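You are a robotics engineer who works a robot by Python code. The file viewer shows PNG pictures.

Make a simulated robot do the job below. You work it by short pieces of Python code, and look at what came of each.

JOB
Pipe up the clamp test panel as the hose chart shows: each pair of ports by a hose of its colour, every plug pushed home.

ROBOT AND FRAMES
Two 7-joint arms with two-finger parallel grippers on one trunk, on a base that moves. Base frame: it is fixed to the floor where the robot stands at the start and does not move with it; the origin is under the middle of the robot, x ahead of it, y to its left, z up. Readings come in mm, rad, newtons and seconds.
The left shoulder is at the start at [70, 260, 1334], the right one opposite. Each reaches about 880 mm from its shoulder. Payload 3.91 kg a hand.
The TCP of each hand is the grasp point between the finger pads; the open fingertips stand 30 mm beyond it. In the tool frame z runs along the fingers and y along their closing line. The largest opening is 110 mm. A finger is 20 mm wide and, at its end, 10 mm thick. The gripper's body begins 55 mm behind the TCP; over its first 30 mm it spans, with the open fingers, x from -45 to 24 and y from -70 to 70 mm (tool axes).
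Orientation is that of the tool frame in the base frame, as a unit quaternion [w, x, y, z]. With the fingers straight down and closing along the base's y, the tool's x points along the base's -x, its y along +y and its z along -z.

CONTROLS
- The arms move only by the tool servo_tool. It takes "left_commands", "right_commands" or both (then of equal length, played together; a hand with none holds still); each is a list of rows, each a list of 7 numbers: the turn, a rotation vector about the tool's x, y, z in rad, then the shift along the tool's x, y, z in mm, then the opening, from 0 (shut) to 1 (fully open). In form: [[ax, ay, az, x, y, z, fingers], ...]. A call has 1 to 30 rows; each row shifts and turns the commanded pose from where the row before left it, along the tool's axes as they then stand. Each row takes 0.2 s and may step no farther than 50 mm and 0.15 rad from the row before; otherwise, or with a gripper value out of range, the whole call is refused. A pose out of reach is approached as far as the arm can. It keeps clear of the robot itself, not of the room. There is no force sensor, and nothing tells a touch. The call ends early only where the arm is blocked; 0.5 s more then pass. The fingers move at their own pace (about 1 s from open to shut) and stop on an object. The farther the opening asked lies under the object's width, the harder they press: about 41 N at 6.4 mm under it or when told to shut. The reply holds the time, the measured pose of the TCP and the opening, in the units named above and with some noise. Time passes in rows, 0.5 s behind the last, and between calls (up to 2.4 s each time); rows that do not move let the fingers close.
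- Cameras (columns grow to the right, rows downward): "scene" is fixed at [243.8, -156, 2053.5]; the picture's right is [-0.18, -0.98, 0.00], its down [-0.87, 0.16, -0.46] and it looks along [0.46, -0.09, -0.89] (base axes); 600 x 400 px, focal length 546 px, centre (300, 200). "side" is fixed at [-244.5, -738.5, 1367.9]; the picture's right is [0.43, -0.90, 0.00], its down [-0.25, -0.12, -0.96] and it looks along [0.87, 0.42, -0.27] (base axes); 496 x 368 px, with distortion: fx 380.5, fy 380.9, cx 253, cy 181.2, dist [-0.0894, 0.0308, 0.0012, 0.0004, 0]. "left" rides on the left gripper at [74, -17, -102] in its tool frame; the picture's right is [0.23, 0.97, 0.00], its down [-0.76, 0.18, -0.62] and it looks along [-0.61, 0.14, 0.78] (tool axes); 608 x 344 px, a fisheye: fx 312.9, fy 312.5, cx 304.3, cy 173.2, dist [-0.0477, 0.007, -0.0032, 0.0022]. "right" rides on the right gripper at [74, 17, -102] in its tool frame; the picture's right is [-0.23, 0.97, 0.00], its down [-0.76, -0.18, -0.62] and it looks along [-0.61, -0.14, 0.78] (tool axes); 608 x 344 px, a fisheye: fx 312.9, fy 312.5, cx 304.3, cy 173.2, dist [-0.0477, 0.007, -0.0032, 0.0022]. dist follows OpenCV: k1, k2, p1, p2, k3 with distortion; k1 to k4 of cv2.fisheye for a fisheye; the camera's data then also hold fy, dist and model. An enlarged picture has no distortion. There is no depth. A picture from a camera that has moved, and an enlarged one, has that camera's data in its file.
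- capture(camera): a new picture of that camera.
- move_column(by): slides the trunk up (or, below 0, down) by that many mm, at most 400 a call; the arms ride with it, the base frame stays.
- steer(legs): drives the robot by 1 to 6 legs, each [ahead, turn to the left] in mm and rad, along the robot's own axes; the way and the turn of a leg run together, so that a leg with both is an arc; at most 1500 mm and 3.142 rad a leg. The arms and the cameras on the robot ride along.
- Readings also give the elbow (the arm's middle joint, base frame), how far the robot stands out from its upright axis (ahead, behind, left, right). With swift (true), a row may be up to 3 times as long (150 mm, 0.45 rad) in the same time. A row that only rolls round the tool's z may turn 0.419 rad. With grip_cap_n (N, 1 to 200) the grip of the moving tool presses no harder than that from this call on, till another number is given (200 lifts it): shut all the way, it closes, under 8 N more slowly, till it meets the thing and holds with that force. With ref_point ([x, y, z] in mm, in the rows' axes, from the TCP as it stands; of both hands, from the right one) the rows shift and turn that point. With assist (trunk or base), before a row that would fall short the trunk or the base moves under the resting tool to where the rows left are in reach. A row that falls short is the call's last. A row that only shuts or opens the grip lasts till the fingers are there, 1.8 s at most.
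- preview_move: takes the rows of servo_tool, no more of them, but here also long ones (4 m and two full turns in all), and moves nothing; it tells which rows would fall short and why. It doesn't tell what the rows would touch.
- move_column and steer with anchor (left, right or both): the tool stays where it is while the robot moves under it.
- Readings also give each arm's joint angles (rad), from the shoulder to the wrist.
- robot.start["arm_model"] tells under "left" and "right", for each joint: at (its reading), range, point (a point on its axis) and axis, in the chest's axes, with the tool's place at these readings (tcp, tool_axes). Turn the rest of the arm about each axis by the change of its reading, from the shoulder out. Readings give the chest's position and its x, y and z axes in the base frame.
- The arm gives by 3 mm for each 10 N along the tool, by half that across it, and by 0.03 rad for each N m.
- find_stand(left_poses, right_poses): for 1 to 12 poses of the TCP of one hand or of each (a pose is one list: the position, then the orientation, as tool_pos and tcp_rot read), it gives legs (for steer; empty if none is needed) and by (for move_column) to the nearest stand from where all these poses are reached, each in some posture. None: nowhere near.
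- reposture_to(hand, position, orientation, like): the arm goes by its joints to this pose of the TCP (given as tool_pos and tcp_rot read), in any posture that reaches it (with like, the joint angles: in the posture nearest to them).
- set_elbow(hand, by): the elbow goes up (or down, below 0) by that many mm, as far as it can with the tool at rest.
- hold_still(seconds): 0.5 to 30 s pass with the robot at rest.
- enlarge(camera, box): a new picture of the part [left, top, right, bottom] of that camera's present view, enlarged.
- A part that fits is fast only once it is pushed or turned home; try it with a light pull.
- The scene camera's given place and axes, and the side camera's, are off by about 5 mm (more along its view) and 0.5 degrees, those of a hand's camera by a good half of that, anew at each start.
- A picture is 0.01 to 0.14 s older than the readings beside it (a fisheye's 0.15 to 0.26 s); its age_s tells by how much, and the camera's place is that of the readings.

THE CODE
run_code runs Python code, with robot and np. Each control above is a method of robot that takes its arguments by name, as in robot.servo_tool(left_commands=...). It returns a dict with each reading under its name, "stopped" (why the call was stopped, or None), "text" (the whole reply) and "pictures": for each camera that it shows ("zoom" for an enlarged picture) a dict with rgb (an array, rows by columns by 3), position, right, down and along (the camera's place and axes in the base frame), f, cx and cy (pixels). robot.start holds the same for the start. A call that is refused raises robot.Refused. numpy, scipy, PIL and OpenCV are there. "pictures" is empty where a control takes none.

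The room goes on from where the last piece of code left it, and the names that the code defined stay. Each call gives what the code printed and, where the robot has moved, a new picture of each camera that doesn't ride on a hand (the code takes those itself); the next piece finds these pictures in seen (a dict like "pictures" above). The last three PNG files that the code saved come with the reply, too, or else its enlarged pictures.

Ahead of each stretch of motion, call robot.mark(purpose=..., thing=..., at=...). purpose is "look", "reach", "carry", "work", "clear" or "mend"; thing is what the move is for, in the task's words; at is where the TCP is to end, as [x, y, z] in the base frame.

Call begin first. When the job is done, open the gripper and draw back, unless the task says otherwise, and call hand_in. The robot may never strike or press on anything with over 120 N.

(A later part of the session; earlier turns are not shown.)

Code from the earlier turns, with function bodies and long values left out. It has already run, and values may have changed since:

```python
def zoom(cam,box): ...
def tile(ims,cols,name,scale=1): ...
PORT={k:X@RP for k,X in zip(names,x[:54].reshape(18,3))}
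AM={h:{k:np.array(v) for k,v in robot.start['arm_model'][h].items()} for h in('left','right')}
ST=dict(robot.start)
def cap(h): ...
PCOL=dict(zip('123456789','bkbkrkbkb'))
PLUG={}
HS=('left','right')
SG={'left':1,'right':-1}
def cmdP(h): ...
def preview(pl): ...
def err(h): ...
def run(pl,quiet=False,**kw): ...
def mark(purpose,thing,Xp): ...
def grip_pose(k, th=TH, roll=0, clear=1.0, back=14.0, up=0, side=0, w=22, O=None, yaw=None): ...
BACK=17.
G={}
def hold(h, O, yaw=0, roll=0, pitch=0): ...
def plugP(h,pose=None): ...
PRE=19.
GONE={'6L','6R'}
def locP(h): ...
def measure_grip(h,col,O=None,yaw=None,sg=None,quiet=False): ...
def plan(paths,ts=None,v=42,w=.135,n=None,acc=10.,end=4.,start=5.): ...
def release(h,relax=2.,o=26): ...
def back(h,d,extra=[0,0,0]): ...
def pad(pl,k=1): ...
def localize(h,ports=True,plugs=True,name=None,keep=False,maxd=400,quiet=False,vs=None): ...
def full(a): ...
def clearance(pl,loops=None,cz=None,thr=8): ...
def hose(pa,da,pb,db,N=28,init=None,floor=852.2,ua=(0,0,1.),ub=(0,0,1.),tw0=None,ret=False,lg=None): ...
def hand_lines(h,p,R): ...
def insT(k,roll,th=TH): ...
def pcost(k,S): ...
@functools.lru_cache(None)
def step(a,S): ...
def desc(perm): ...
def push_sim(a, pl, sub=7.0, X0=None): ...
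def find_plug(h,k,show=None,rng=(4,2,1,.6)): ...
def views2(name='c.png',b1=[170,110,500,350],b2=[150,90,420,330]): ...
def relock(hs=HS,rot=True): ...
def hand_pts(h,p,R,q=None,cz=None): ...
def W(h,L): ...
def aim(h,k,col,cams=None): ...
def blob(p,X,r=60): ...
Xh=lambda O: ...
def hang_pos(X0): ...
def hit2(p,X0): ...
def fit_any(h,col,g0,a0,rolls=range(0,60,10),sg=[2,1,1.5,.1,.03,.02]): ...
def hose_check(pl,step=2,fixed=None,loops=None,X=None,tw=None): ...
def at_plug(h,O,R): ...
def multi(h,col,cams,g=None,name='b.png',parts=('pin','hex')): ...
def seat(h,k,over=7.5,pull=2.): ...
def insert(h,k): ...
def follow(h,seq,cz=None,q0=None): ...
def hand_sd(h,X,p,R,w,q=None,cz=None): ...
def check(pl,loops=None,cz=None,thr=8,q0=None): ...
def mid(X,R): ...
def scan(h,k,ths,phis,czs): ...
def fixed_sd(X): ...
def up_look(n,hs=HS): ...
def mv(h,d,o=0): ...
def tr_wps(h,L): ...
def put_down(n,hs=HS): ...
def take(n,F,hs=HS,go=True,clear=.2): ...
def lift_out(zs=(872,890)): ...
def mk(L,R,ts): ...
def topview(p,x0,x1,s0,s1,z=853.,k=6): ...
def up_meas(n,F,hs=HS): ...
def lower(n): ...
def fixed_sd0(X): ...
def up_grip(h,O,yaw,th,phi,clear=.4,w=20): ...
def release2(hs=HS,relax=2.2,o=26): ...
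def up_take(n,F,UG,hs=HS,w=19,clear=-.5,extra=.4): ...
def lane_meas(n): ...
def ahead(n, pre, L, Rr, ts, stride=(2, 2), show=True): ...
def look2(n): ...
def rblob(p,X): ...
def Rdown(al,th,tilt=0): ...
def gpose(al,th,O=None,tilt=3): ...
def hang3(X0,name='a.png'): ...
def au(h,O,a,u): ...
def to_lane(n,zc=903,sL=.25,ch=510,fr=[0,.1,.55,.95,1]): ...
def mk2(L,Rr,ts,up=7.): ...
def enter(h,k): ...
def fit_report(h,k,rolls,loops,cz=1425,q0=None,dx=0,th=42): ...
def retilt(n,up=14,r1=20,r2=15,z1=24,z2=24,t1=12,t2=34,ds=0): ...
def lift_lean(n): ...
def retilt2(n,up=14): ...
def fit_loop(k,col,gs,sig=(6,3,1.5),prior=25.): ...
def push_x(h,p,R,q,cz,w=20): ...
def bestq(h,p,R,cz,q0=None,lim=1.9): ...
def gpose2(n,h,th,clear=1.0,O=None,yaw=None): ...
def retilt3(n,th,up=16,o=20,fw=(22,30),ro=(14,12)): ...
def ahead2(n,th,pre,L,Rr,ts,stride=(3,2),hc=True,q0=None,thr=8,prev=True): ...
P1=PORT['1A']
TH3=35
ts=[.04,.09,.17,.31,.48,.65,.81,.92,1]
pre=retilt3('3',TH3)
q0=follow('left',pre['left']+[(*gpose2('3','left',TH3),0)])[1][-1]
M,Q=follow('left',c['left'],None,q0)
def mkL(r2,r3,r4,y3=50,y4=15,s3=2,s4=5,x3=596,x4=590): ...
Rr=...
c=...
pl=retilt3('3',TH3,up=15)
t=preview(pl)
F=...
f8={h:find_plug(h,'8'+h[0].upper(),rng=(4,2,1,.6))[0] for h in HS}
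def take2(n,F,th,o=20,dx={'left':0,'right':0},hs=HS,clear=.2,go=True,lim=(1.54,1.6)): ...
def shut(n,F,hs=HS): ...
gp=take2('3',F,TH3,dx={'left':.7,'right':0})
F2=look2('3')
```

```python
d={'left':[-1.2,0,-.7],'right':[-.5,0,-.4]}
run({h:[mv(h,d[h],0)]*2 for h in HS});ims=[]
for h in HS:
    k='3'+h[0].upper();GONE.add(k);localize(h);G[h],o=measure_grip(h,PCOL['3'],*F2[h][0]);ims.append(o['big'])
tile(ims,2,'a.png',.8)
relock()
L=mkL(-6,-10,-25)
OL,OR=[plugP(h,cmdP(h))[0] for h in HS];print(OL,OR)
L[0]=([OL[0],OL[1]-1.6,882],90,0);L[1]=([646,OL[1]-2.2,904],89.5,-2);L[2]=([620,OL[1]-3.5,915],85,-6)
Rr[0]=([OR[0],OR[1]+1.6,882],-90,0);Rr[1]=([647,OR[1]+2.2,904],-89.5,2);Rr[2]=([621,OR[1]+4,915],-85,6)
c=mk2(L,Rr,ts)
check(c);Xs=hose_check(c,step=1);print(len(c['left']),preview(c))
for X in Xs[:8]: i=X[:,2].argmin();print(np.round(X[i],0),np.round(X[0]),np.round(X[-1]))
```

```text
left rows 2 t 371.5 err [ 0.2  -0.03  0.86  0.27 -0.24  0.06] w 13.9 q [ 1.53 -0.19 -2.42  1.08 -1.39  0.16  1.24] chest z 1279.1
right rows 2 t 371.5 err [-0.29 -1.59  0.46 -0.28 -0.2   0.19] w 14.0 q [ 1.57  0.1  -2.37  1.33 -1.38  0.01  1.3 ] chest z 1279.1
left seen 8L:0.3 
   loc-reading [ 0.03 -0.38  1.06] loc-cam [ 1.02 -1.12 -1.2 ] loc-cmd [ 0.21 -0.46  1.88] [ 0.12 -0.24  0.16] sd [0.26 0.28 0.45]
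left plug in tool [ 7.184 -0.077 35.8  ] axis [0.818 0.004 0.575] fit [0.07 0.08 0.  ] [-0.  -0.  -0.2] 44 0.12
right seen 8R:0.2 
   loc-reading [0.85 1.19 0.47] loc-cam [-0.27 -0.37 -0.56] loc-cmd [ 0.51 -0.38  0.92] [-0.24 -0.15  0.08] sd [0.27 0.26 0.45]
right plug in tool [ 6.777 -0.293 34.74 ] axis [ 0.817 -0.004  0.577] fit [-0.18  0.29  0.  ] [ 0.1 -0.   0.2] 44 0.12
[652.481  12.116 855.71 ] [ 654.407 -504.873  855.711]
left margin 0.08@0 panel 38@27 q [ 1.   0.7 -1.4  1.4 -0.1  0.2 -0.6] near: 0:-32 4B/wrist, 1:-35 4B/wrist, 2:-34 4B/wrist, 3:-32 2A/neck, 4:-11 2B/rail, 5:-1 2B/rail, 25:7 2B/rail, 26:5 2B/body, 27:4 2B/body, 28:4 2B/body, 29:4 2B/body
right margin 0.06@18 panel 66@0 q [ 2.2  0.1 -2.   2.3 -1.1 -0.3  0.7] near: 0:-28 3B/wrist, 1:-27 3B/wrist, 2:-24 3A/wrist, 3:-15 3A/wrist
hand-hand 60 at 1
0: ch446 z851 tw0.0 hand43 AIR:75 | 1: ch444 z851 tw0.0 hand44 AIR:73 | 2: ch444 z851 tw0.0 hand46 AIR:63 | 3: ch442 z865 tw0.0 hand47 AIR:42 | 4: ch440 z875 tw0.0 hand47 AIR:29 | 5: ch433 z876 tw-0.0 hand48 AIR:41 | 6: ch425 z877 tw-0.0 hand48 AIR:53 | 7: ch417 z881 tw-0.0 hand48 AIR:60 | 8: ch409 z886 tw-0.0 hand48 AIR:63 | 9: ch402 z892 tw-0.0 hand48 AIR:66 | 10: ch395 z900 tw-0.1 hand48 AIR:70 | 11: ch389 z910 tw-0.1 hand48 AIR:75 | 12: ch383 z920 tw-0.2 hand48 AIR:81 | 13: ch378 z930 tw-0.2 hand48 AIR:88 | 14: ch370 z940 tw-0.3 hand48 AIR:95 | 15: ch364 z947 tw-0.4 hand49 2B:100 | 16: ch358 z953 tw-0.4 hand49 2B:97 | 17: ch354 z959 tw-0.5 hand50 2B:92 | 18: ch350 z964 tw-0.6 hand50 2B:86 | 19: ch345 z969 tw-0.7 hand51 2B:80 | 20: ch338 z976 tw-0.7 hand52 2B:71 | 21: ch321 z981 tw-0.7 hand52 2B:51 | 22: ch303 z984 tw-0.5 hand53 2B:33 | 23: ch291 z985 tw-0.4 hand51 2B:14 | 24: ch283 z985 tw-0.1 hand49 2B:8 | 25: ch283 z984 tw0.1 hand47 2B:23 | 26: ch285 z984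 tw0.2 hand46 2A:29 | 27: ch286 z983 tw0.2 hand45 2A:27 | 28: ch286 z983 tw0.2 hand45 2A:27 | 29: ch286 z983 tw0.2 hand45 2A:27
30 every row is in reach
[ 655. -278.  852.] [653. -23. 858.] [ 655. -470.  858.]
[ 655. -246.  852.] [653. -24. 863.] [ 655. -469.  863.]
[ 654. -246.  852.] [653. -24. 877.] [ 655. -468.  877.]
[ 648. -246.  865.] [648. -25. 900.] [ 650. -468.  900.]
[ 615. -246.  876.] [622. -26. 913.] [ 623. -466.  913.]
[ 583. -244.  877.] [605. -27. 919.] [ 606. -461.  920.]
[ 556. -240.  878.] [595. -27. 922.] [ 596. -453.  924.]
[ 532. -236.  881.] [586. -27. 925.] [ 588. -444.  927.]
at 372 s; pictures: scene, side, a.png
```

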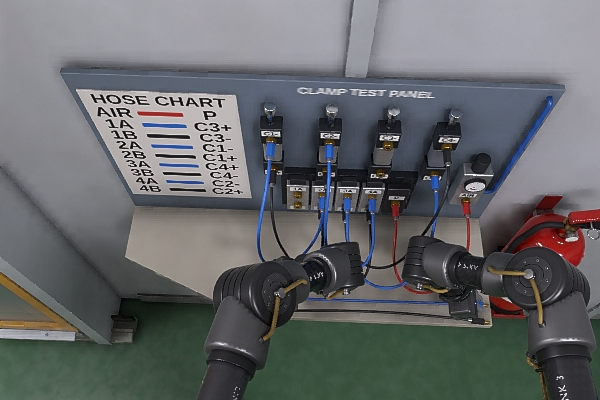

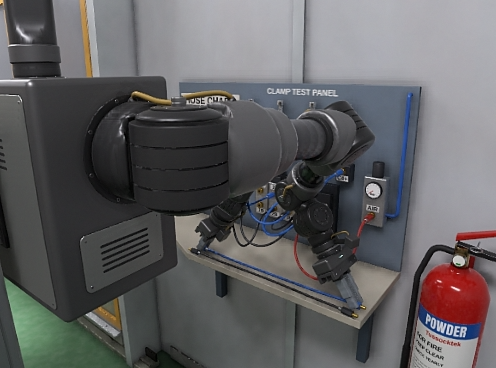

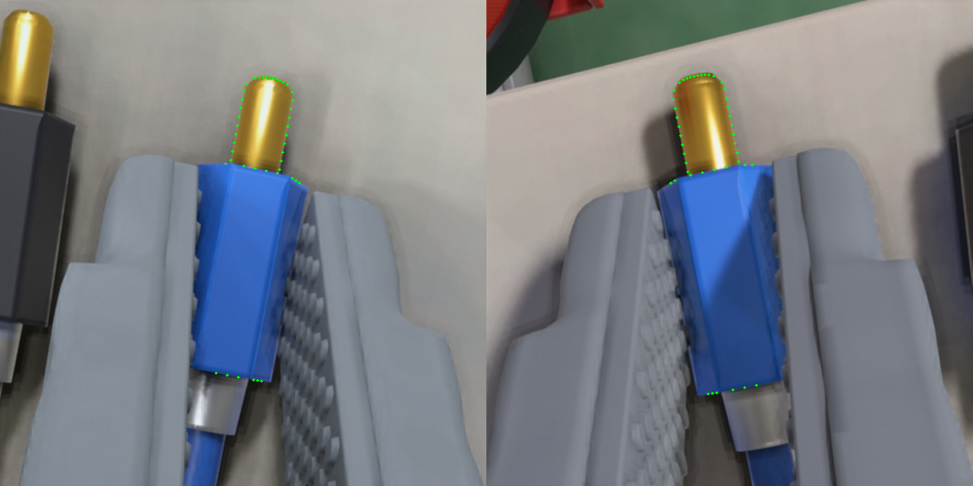

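```python
def variant(rl,rr):
    L2=[(a[0],a[1],r) for a,r in zip(L,rl)];R2=[(a[0],a[1],r) for a,r in zip(Rr,rr)];return mk2(L2,R2,ts)
for rl,rr in [([0,-2,-6,-10,-22,-48,-66,-76,-78],[0,2,6,8,10,18,18,12,9]),([0,-2,-6,-10,-22,-48,-66,-76,-78],[0,2,6,6,0,-8,-5,5,9])]:
    c=variant(rl,rr);check(c);hose_check(c,step=2);print(len(c['left']),preview(c))
```

```text
left margin 0.08@0 panel 38@26 q [ 1.   0.7 -1.4  1.4 -0.1  0.2 -0.6] near: 0:-32 4B/wrist, 1:-35 4B/wrist, 2:-34 4B/wrist, 3:-31 2A/neck, 4:-11 2B/rail, 5:-1 2B/rail, 24:5 2B/rail, 25:5 2B/body, 26:4 2B/body, 27:4 2B/body, 28:4 2B/body
right margin 0.02@17 panel 66@0 q [ 2.2  0.1 -2.   2.3 -1.1 -0.3  0.7] near: 0:-28 3B/wrist, 1:-27 3B/wrist, 2:-24 3A/wrist, 3:-15 3A/wrist
hand-hand 60 at 1
1: ch444 z851 tw0.0 hand44 AIR:73 | 3: ch442 z865 tw0.0 hand47 AIR:43 | 5: ch434 z876 tw-0.0 hand48 AIR:41 | 7: ch417 z880 tw-0.0 hand48 AIR:60 | 9: ch402 z892 tw-0.0 hand48 AIR:66 | 11: ch389 z910 tw-0.1 hand48 AIR:75 | 13: ch377 z931 tw-0.1 hand49 AIR:88 | 15: ch362 z949 tw-0.2 hand50 2B:99 | 17: ch350 z965 tw-0.2 hand52 2B:86 | 19: ch333 z978 tw-0.3 hand54 2B:65 | 21: ch303 z985 tw-0.2 hand53 2B:33 | 23: ch283 z985 tw-0.0 hand49 2B:9 | 25: ch284 z984 tw0.2 hand46 2A:29 | 27: ch286 z983 tw0.2 hand45 2A:27 | 28: ch286 z983 tw0.2 hand45 2A:27
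29 every row is in reach
left margin 0.08@0 panel 38@26 q [ 1.   0.7 -1.4  1.4 -0.1  0.2 -0.6] near: 0:-32 4B/wrist, 1:-35 4B/wrist, 2:-34 4B/wrist, 3:-31 2A/neck, 4:-11 2B/rail, 5:-1 2B/rail, 24:5 2B/rail, 25:5 2B/body, 26:4 2B/body, 27:4 2B/body, 28:4 2B/body
right margin 0.09@9 panel 66@0 q [ 2.2  0.1 -2.   2.3 -1.1 -0.3  0.7] near: 0:-28 3B/wrist, 1:-27 3B/wrist, 2:-24 3A/wrist, 3:-15 3A/wrist
hand-hand 60 at 1
1: ch444 z851 tw0.0 hand44 AIR:73 | 3: ch442 z865 tw0.0 hand47 AIR:43 | 5: ch434 z876 tw-0.0 hand48 AIR:41 | 7: ch417 z880 tw-0.0 hand48 AIR:60 | 9: ch402 z892 tw-0.1 hand48 AIR:66 | 11: ch389 z910 tw-0.1 hand48 AIR:75 | 13: ch377 z930 tw-0.3 hand48 AIR:88 | 15: ch362 z949 tw-0.4 hand48 2B:99 | 17: ch350 z965 tw-0.6 hand48 2B:86 | 19: ch333 z977 tw-0.7 hand49 2B:65 | 21: ch303 z984 tw-0.6 hand51 2B:33 | 23: ch283 z985 tw-0.2 hand49 2B:9 | 25: ch284 z984 tw0.2 hand46 2A:29 | 27: ch286 z983 tw0.2 hand45 2A:27 | 28: ch286 z983 tw0.2 hand45 2A:27
29 every row is in reach
at 372 s; pictures: scene, side
```

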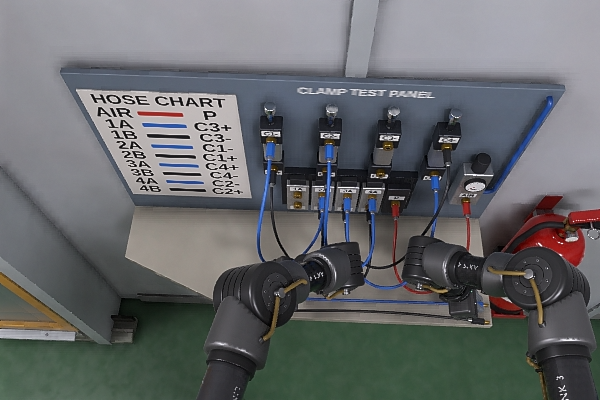

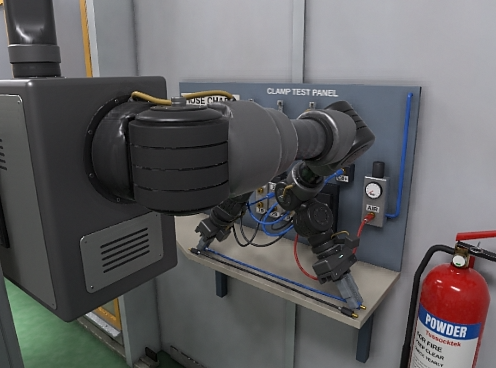

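```python
tile([zoom('side',[180,170,310,265])['rgb'],zoom('side',[270,190,400,290])['rgb'],cap('left')['rgb'],cap('right')['rgb']],2,'a.png',1.4)
c=variant([0,-2,-6,-10,-22,-48,-66,-76,-78],[0,2,6,8,8,13,14,11,9]);check(c);print(len(c['left']),preview(c))
```

```text
left margin 0.08@0 panel 38@26 q [ 1.   0.7 -1.4  1.4 -0.1  0.2 -0.6] near: 0:-32 4B/wrist, 1:-35 4B/wrist, 2:-34 4B/wrist, 3:-31 2A/neck, 4:-11 2B/rail, 5:-1 2B/rail, 24:5 2B/rail, 25:5 2B/body, 26:4 2B/body, 27:4 2B/body, 28:4 2B/body
right margin 0.04@18 panel 66@0 q [ 2.2  0.1 -2.   2.3 -1.1 -0.3  0.7] near: 0:-28 3B/wrist, 1:-27 3B/wrist, 2:-24 3A/wrist, 3:-15 3A/wrist
hand-hand 60 at 1
29 every row is in reach
at 372 s; pictures: scene, side, a.png
```

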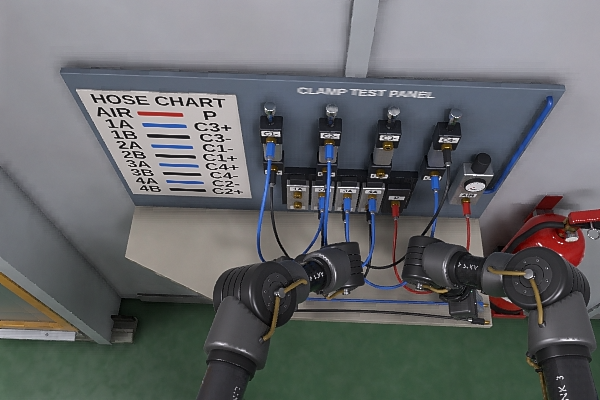

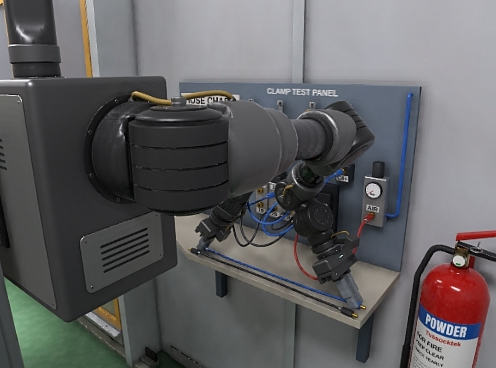

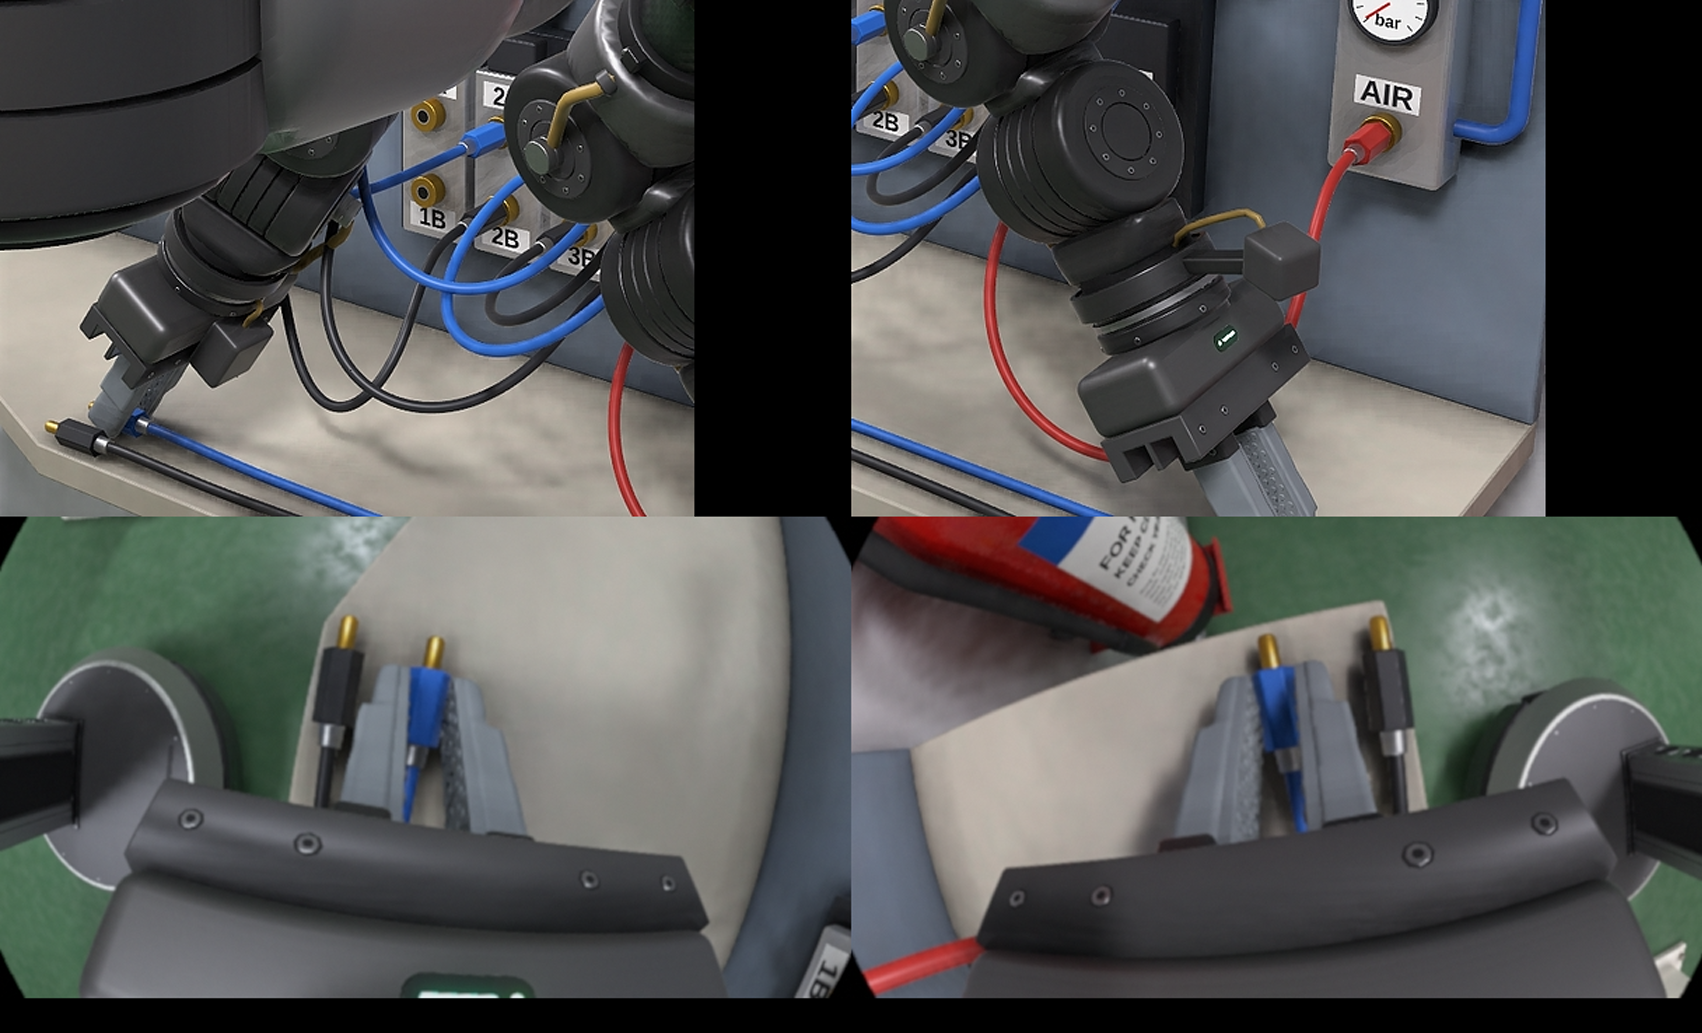

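```python
L1=[(a[0],a[1],r) for a,r in zip(L[:6],[0,-2,-6,-10,-22,-48])];R1=[(a[0],a[1],r) for a,r in zip(Rr[:6],[0,2,6,8,8,13])]
L1[5]=([630,10,990],-4,-48);R1[5]=([592,-322,1028],0,12)
c=mk2(L1,R1,[.062,.14,.26,.48,.74,1])
check(c);hose_check(c,step=3);t=preview(c);print(len(c['left']),t)
if t.startswith('every'):
    mark('carry','blue hose',c['left'][-1][0]);run(c)
    ims=[]
    for h in HS: localize(h);g,o=measure_grip(h,PCOL['3']);ims.append(o['big'])
    tile(ims,2,'a.png',.8);views2()
```

```text
left margin 0.08@0 panel 67@0 q [ 1.2  1.1 -1.6  2.1 -0.3 -0.2 -0.7] near: 0:-32 4B/wrist, 1:-35 4B/wrist, 2:-35 4B/wrist, 3:-32 2A/neck, 4:-11 2B/rail, 5:-1 2B/rail
right margin 0.05@16 panel 66@0 q [ 2.   0.2 -2.2  2.4 -1.1 -0.7  0.7] near: 0:-28 3B/wrist, 1:-27 3B/wrist, 2:-24 3A/wrist, 3:-15 3A/wrist
hand-hand 60 at 1
2: ch444 z851 tw0.0 hand46 AIR:63 | 5: ch433 z876 tw-0.0 hand48 AIR:41 | 8: ch409 z886 tw-0.0 hand48 AIR:63 | 11: ch389 z911 tw-0.1 hand48 AIR:75 | 14: ch369 z941 tw-0.2 hand49 AIR:97 | 17: ch347 z964 tw-0.3 hand51 2B:89 | 20: ch338 z972 tw-0.4 hand52 2B:79 | 22: ch338 z972 tw-0.4 hand52 2B:79
23 every row is in reach
left rows 23 t 376.4 err [ 1.58  2.54 -2.87  0.05  0.42 -0.05] w 13.9 q [ 1.36  1.11 -1.82  2.11 -0.22 -0.19 -0.7 ] chest z 1278.8
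right rows 23 t 376.4 err [ 0.39 -2.97 -0.63  0.13  0.59 -0.33] w 14.0 q [ 1.99  0.24 -2.15  2.44 -1.14 -0.68  0.67] chest z 1278.8
left seen 8L:0.2 
   loc-reading [-0.82  0.35  0.44] loc-cam [-0.    0.01 -0.55] loc-cmd [ 0.72  2.84 -2.41] [-0.04  0.45 -0.17] sd [0.36 0.42 0.43]
left plug in tool [ 6.896 -0.217 35.597] axis [ 0.818 -0.002  0.575] fit [-0.35  0.14 -0.  ] [-5.1 -0.   0.3] 45 0.06
right seen  
   loc-reading [-0.4   0.86  0.19] loc-cam [ 0.4  -0.86 -0.19] loc-cmd [ 0.01 -2.04 -0.41] [ 0.23  0.49 -0.16] sd [0.7  0.7  0.45]
right plug in tool [ 6.469 -0.03  34.522] axis [ 0.817 -0.004  0.577] fit [-0.38 -0.26  0.  ] [-7.4 -0.   0. ] 36 0.08
at 379 s; pictures: scene, side, a.png, c.png
```

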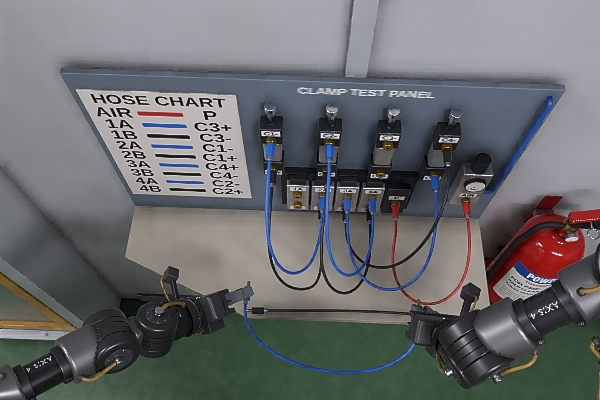

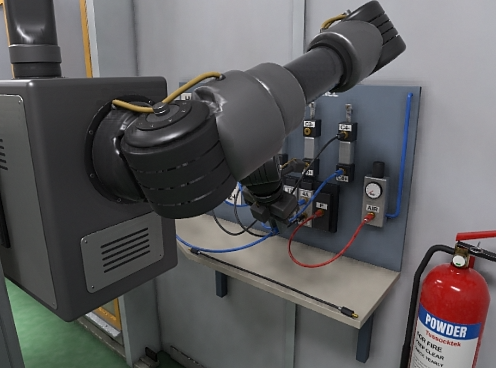

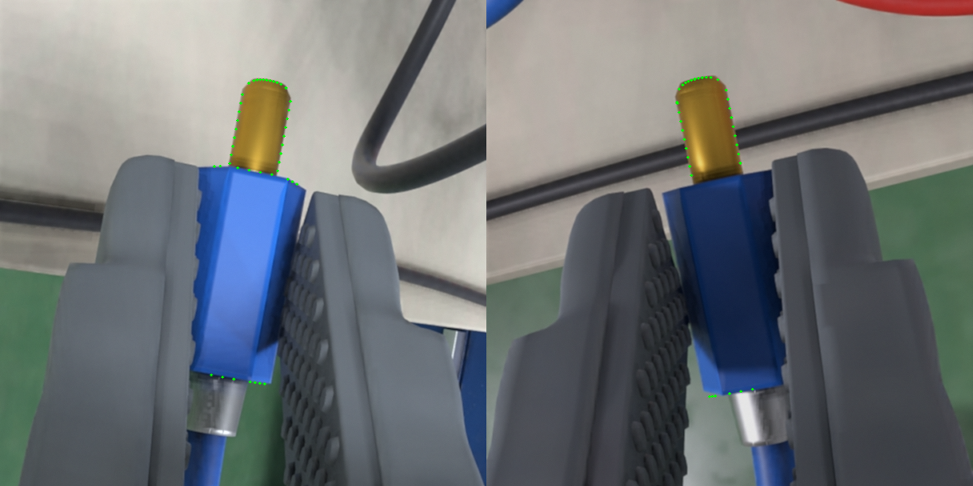

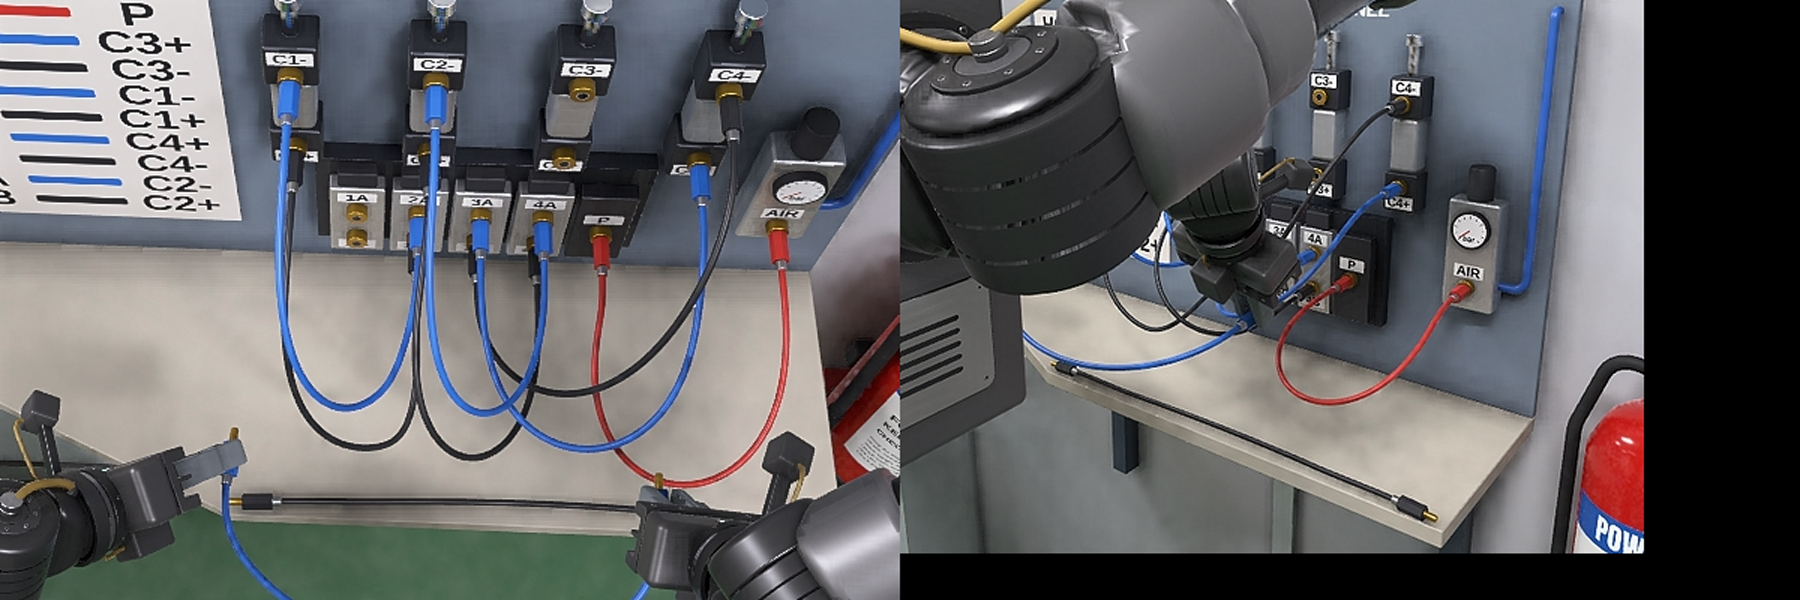

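```python
L2=[([715,-22,1002],-14,-66),(P1-[50,-14,0],-8,-76),(P1-[32,-2,0],-2,-78),(P1-[PRE,0,0],0,-78)]
R2=[([600,-282,1070],0,13),([607,-263,1098],0,10),([609,-258,1104],0,9),([610,-255,1108],0,9)]
c=mk(L2,R2,[.45,.79,.92,1])
check(c);hose_check(c,step=2);t=preview(c);print(len(c['left']),t)
if t.startswith('every'):
    mark('carry','blue plug to port 1A',c['left'][-1][0]);run(c)
    d=aim('left','1A',PCOL['3']);views2()
```

```text
left margin 0.42@0 panel 38@9 q [ 1.1  0.7 -1.4  1.4 -0.   0.2 -0.5] near: 7:3 2B/rail, 8:2 2B/body, 9:4 2B/body, 10:4 2B/body, 11:4 2B/body
right margin 0.06@0 panel 203@4 q [ 2.2  0.1 -2.   2.3 -1.1 -0.3  0.7] near: 
hand-hand 237 at 9
1: ch331 z976 tw-0.4 hand53 2B:68 | 3: ch311 z982 tw-0.3 hand53 2B:40 | 5: ch287 z986 tw-0.2 hand51 2B:6 | 7: ch279 z983 tw0.1 hand47 2B:23 | 9: ch286 z983 tw0.2 hand45 2A:27 | 11: ch286 z983 tw0.2 hand45 2A:27
12 every row is in reach
left rows 12 t 383.9 err [ 1.4   2.55 -4.67  0.16  0.17 -0.25] w 13.9 q [ 1.13  0.66 -1.58  1.38  0.08  0.25 -0.46] chest z 1280.0
right rows 12 t 383.9 err [ 0.8  -2.34 -0.21  0.2   0.34  0.18] w 14.0 q [ 2.19  0.12 -2.    2.29 -1.14 -0.34  0.65] chest z 1280.0
left seen 1B:0.5 
   loc-reading [-0.19  0.32 -0.52] loc-cam [ 0.49  1.32 -1.63] loc-cmd [ 1.19  2.87 -5.24] [ 0.28  0.24 -0.28] sd [0.24 0.63 0.28]
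left plug in tool [ 6.942 -0.286 35.629] axis [0.818 0.001 0.575] fit [-0.3   0.21  0.  ] [-7.2 -0.   0.2] 35 0.07
   left front-port [-18.14   2.86  -5.52] tip [-5.24  2.8  -5.61] axis deg (y,z) [-0.2 -0.4]
at 384 s; pictures: scene, side, b.png, c.png
```

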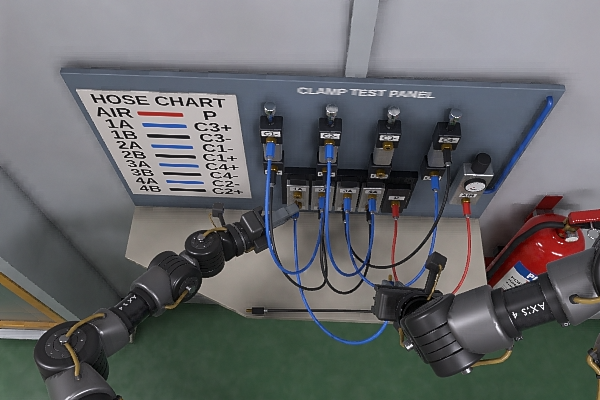

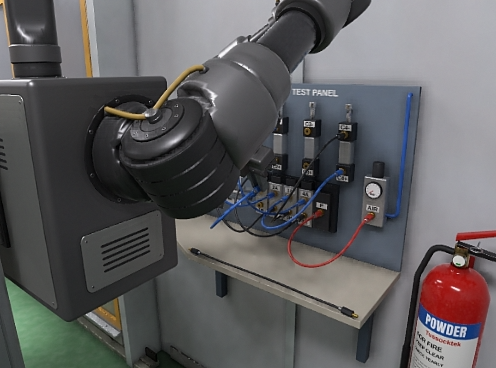

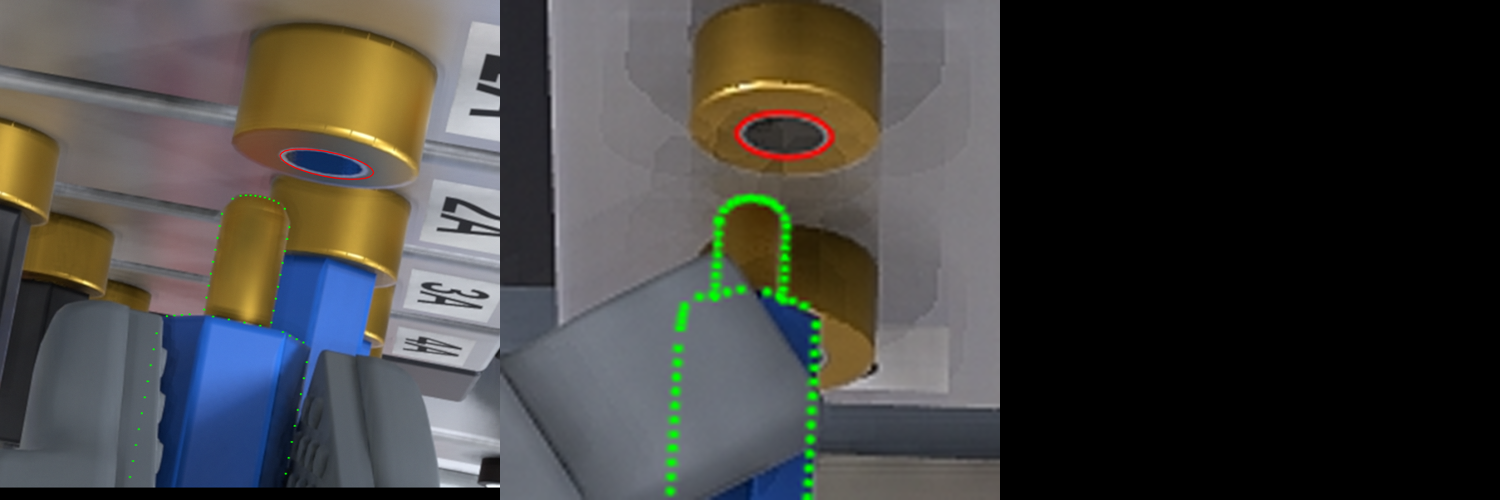

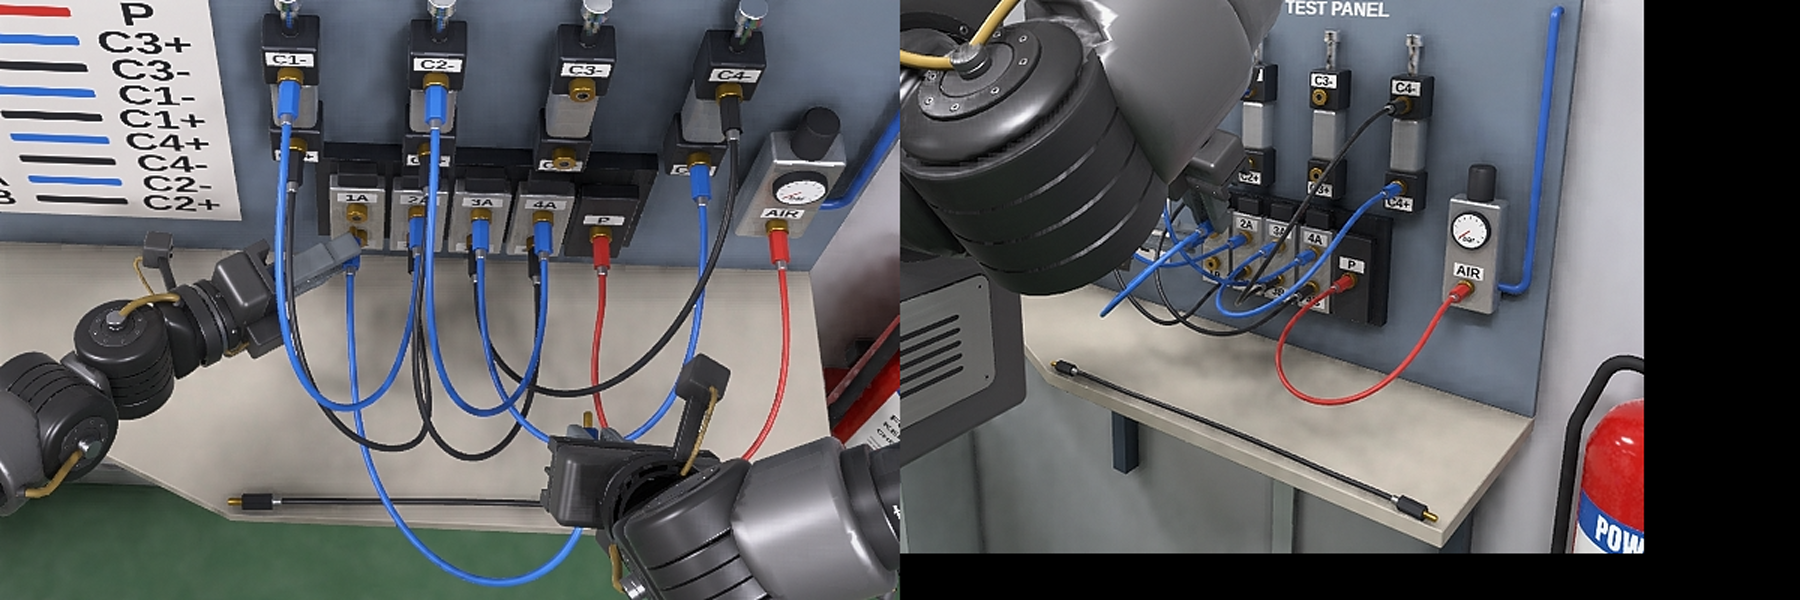

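```python
mark('work','plug into port 1A',cmdP('left')[0]+[0,-d[1],-d[2]])
run({'left':[mv('left',[.5,-d[1],-d[2]])]*2})
d=aim('left','1A',PCOL['3'])
import shutil;shutil.copy('b.png','a.png')
if np.hypot(d[1],d[2])<2.5 and ST['left_gripper_width']>12.5:
    ok=insert('left','1A');print(ok)
```

```text
left rows 2 t 384.6 err [-0.91  1.77 -4.18  0.16  0.15 -0.09] w 13.9 q [ 1.14  0.66 -1.58  1.4   0.07  0.24 -0.46] chest z 1280.0
left seen 1B:0.5 
   loc-reading [ 1.55  0.78 -0.64] loc-cam [ 0.57  1.22 -1.18] loc-cmd [ 0.58  2.52 -4.88] [ 0.3   0.21 -0.24] sd [0.24 0.62 0.29]
left plug in tool [ 6.88  -0.374 35.598] axis [ 0.818 -0.003  0.576] fit [-0.07  0.09 -0.  ] [-6.8  0.   0.2] 31 0.12
   left front-port [-18.31  -0.33   0.28] tip [-5.41 -0.38  0.14] axis deg (y,z) [-0.2 -0.6]
entered: front [-8.64 -0.83  0.71]
pressed: front [ 0.09 -1.89  1.68] w 13.9
pulled: front [ 0.32 -1.76  1.59]
True
at 388 s; pictures: scene, side, a.png, b.png
```

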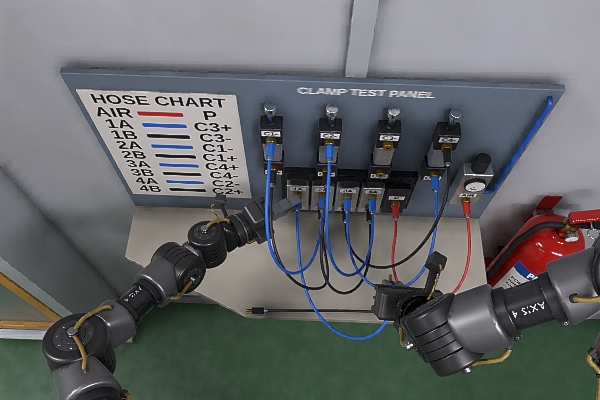

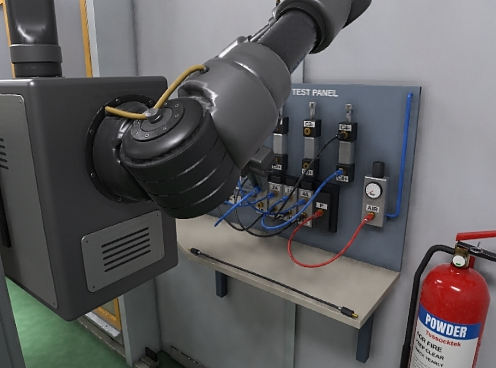

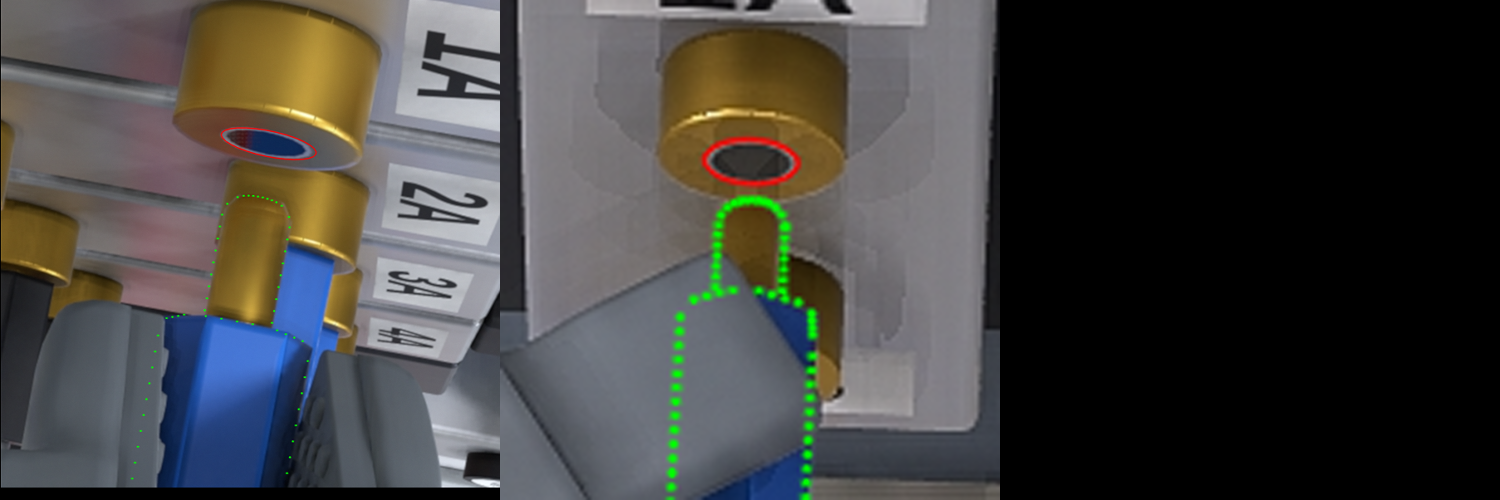

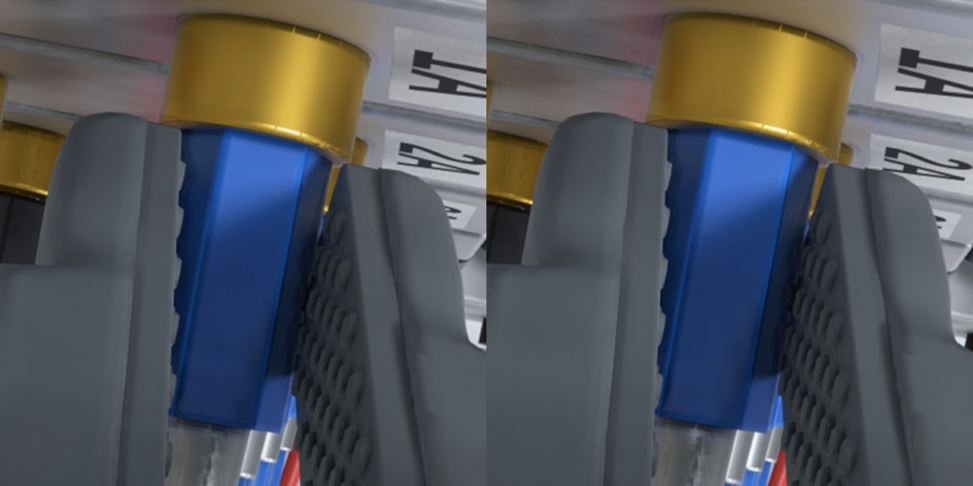

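```python
GL=G['left']
mark('clear','plug in port 1A',cmdP('left')[0]);release('left',2.2,24)
relock(['left'])
PC=PORT['C3+']
G['left']=GL
try:
    wl=[(*back('left',22),24),(*back('left',55),24),(*hold('left',[705,-10,1000],-10,-66),24),(*hold('left',[640,15,992],-4,-48),24)]
finally: G.pop('left')
wr=W('right',[([640,-254,1110],0,9),([690,-251,1112],0,9),(PC-[45,0,0],0,9),(PC-[PRE,0,0],0,9)])
c=pad(plan({'left':wl,'right':wr},ts=[.14,.36,.72,1],v=32),2)
check(c);hose_check({'right':c['right']},fixed={'left':(PORT['1A'],np.array([1.,0,0]),np.array([0,0,1.]))});t=preview(c);print(len(c['left']),t)
```

```text
left opened 24.3
left margin 0.43@10 panel 30@0 q [ 1.2  1.1 -1.5  2.1 -0.3 -0.2 -0.7] near: 
right margin 0.26@0 panel 43@10 q [ 1.9  0.2 -1.9  1.5 -1.  -0.2 -0.2] near: 
hand-hand 221 at 4
1: ch279 z989 tw1.5 hand54 2A:27 | 3: ch240 z984 tw1.5 hand52 2B:31 | 5: ch209 z982 tw1.4 hand51 4B:24 | 7: ch198 z983 tw1.3 hand50 4B:6 | 9: ch197 z983 tw1.2 hand50 4B:2 | 11: ch197 z983 tw1.2 hand50 4B:2 | 12: ch197 z983 tw1.2 hand50 4B:2
13 every row is in reach
at 389 s; pictures: scene, side
```

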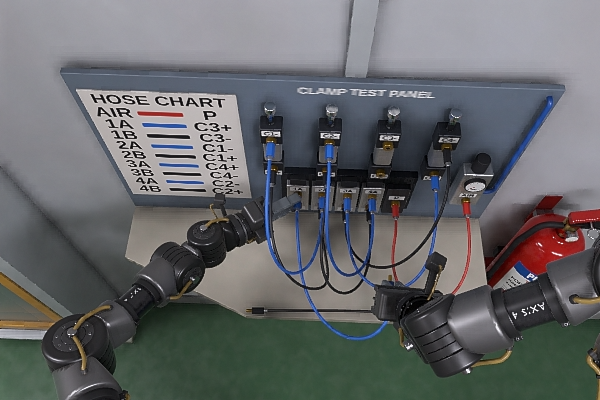

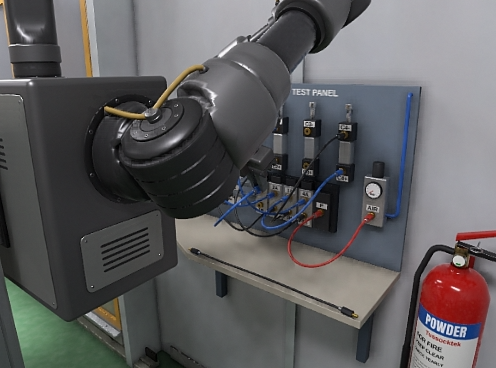

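```python
mark('carry','blue plug to port C3+',c['right'][-1][0]);run(c)
print(ST['right_gripper_width'])
if ST['right_gripper_width']>12.5: d=aim('right','C3+',PCOL['3'])
views2()
```

```text
left rows 13 t 392.0 err [-2.11 -0.73  1.2  -0.32 -0.26 -0.06] w 24.3 q [ 1.35  1.11 -1.78  2.09 -0.23 -0.17 -0.71] chest z 1278.3
right rows 13 t 392.0 err [ 0.94 -1.35 -1.46  0.27  0.33  0.32] w 14.0 q [ 2.01  0.15 -2.09  1.5  -0.91 -0.11 -0.1 ] chest z 1278.3
14.0
right seen C3+:0.1 
   loc-reading [-0.16  0.15 -0.01] loc-cam [ 0.62 -0.52  0.02] loc-cmd [ 0.77 -1.17 -1.48] [0.38 0.39 0.29] sd [0.26 0.23 0.44]
right plug in tool [ 6.494 -0.07  34.54 ] axis [ 0.817 -0.004  0.577] fit [-0.35 -0.22  0.  ] [-7.9 -0.  -0. ] 37 0.08
   right front-port [-18.62  -1.3   -1.59] tip [-5.72 -1.24 -1.67] axis deg (y,z) [ 0.3 -0.4]
at 392 s; pictures: scene, side, b.png, c.png
```

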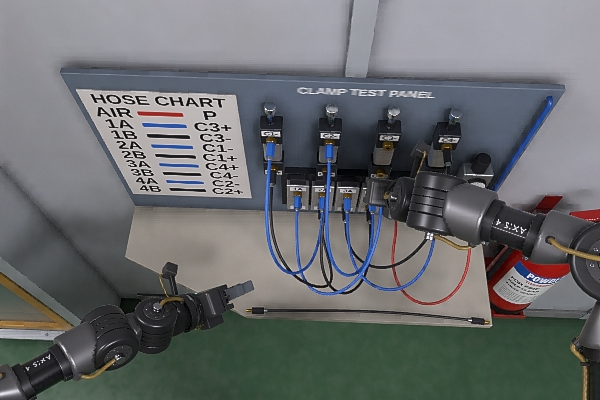

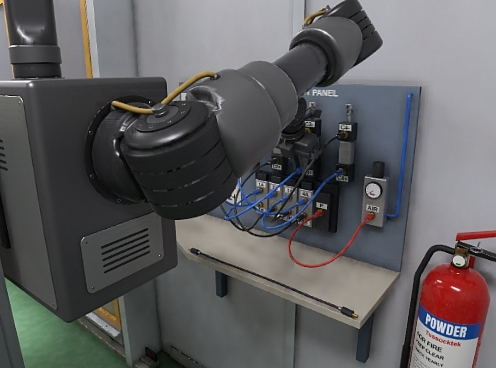

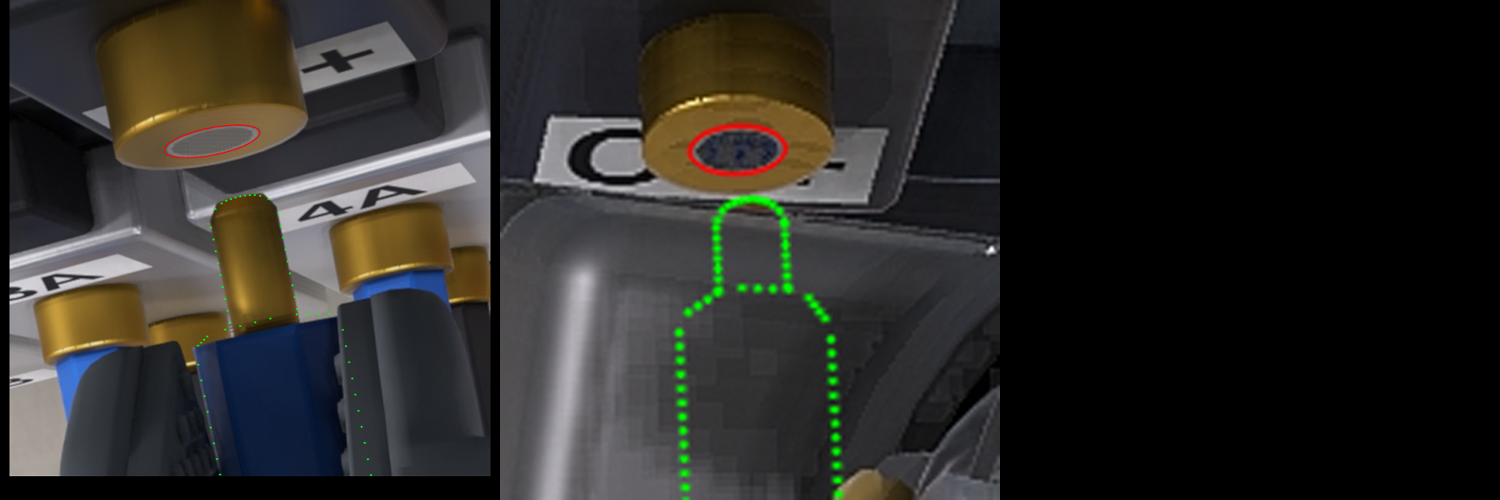

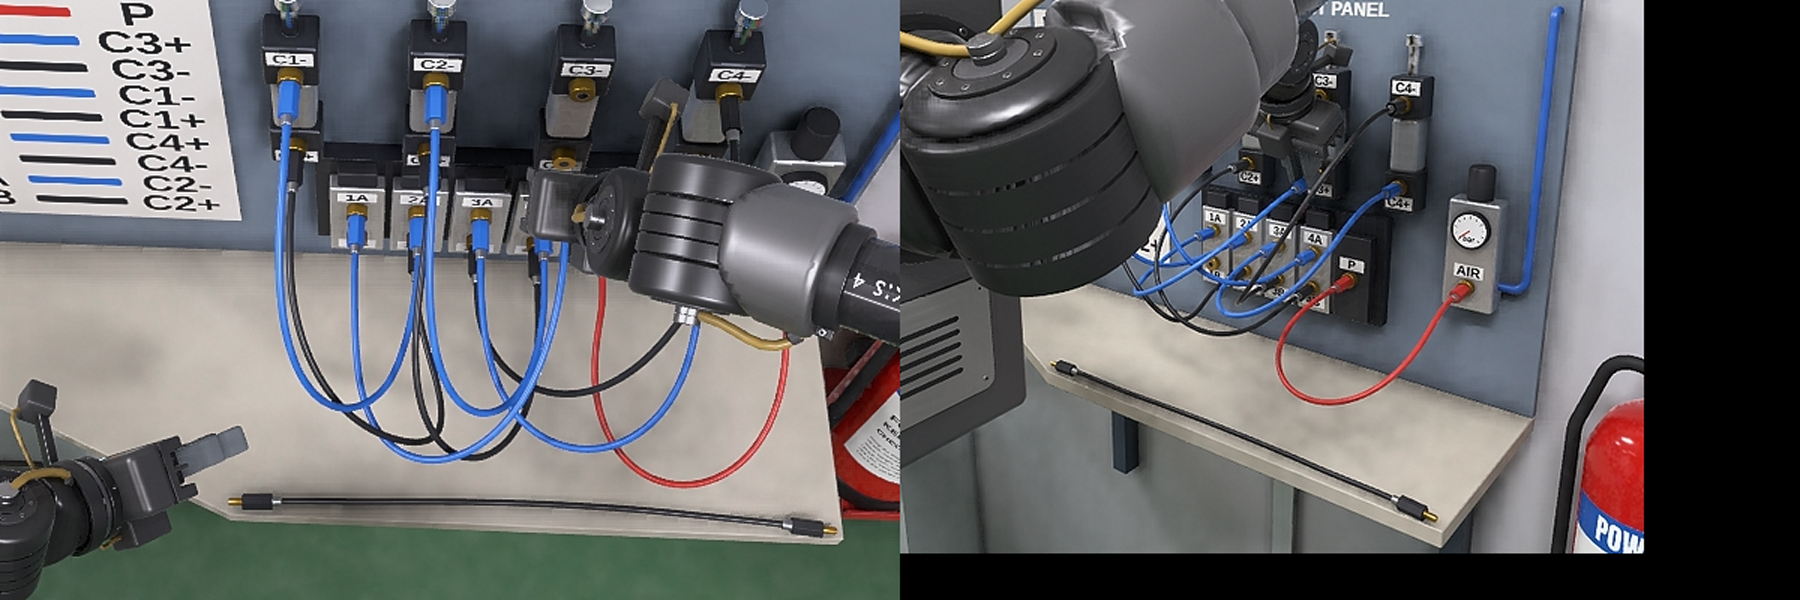

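```python
ok=insert('right','C3+');print(ok)
```

```text
entered: front [-10.64   0.04  -0.24]
pressed: front [-4.61 -0.38  0.71] w 14.0
NOT HOME
False
at 394 s; pictures: scene, side, b.png
```

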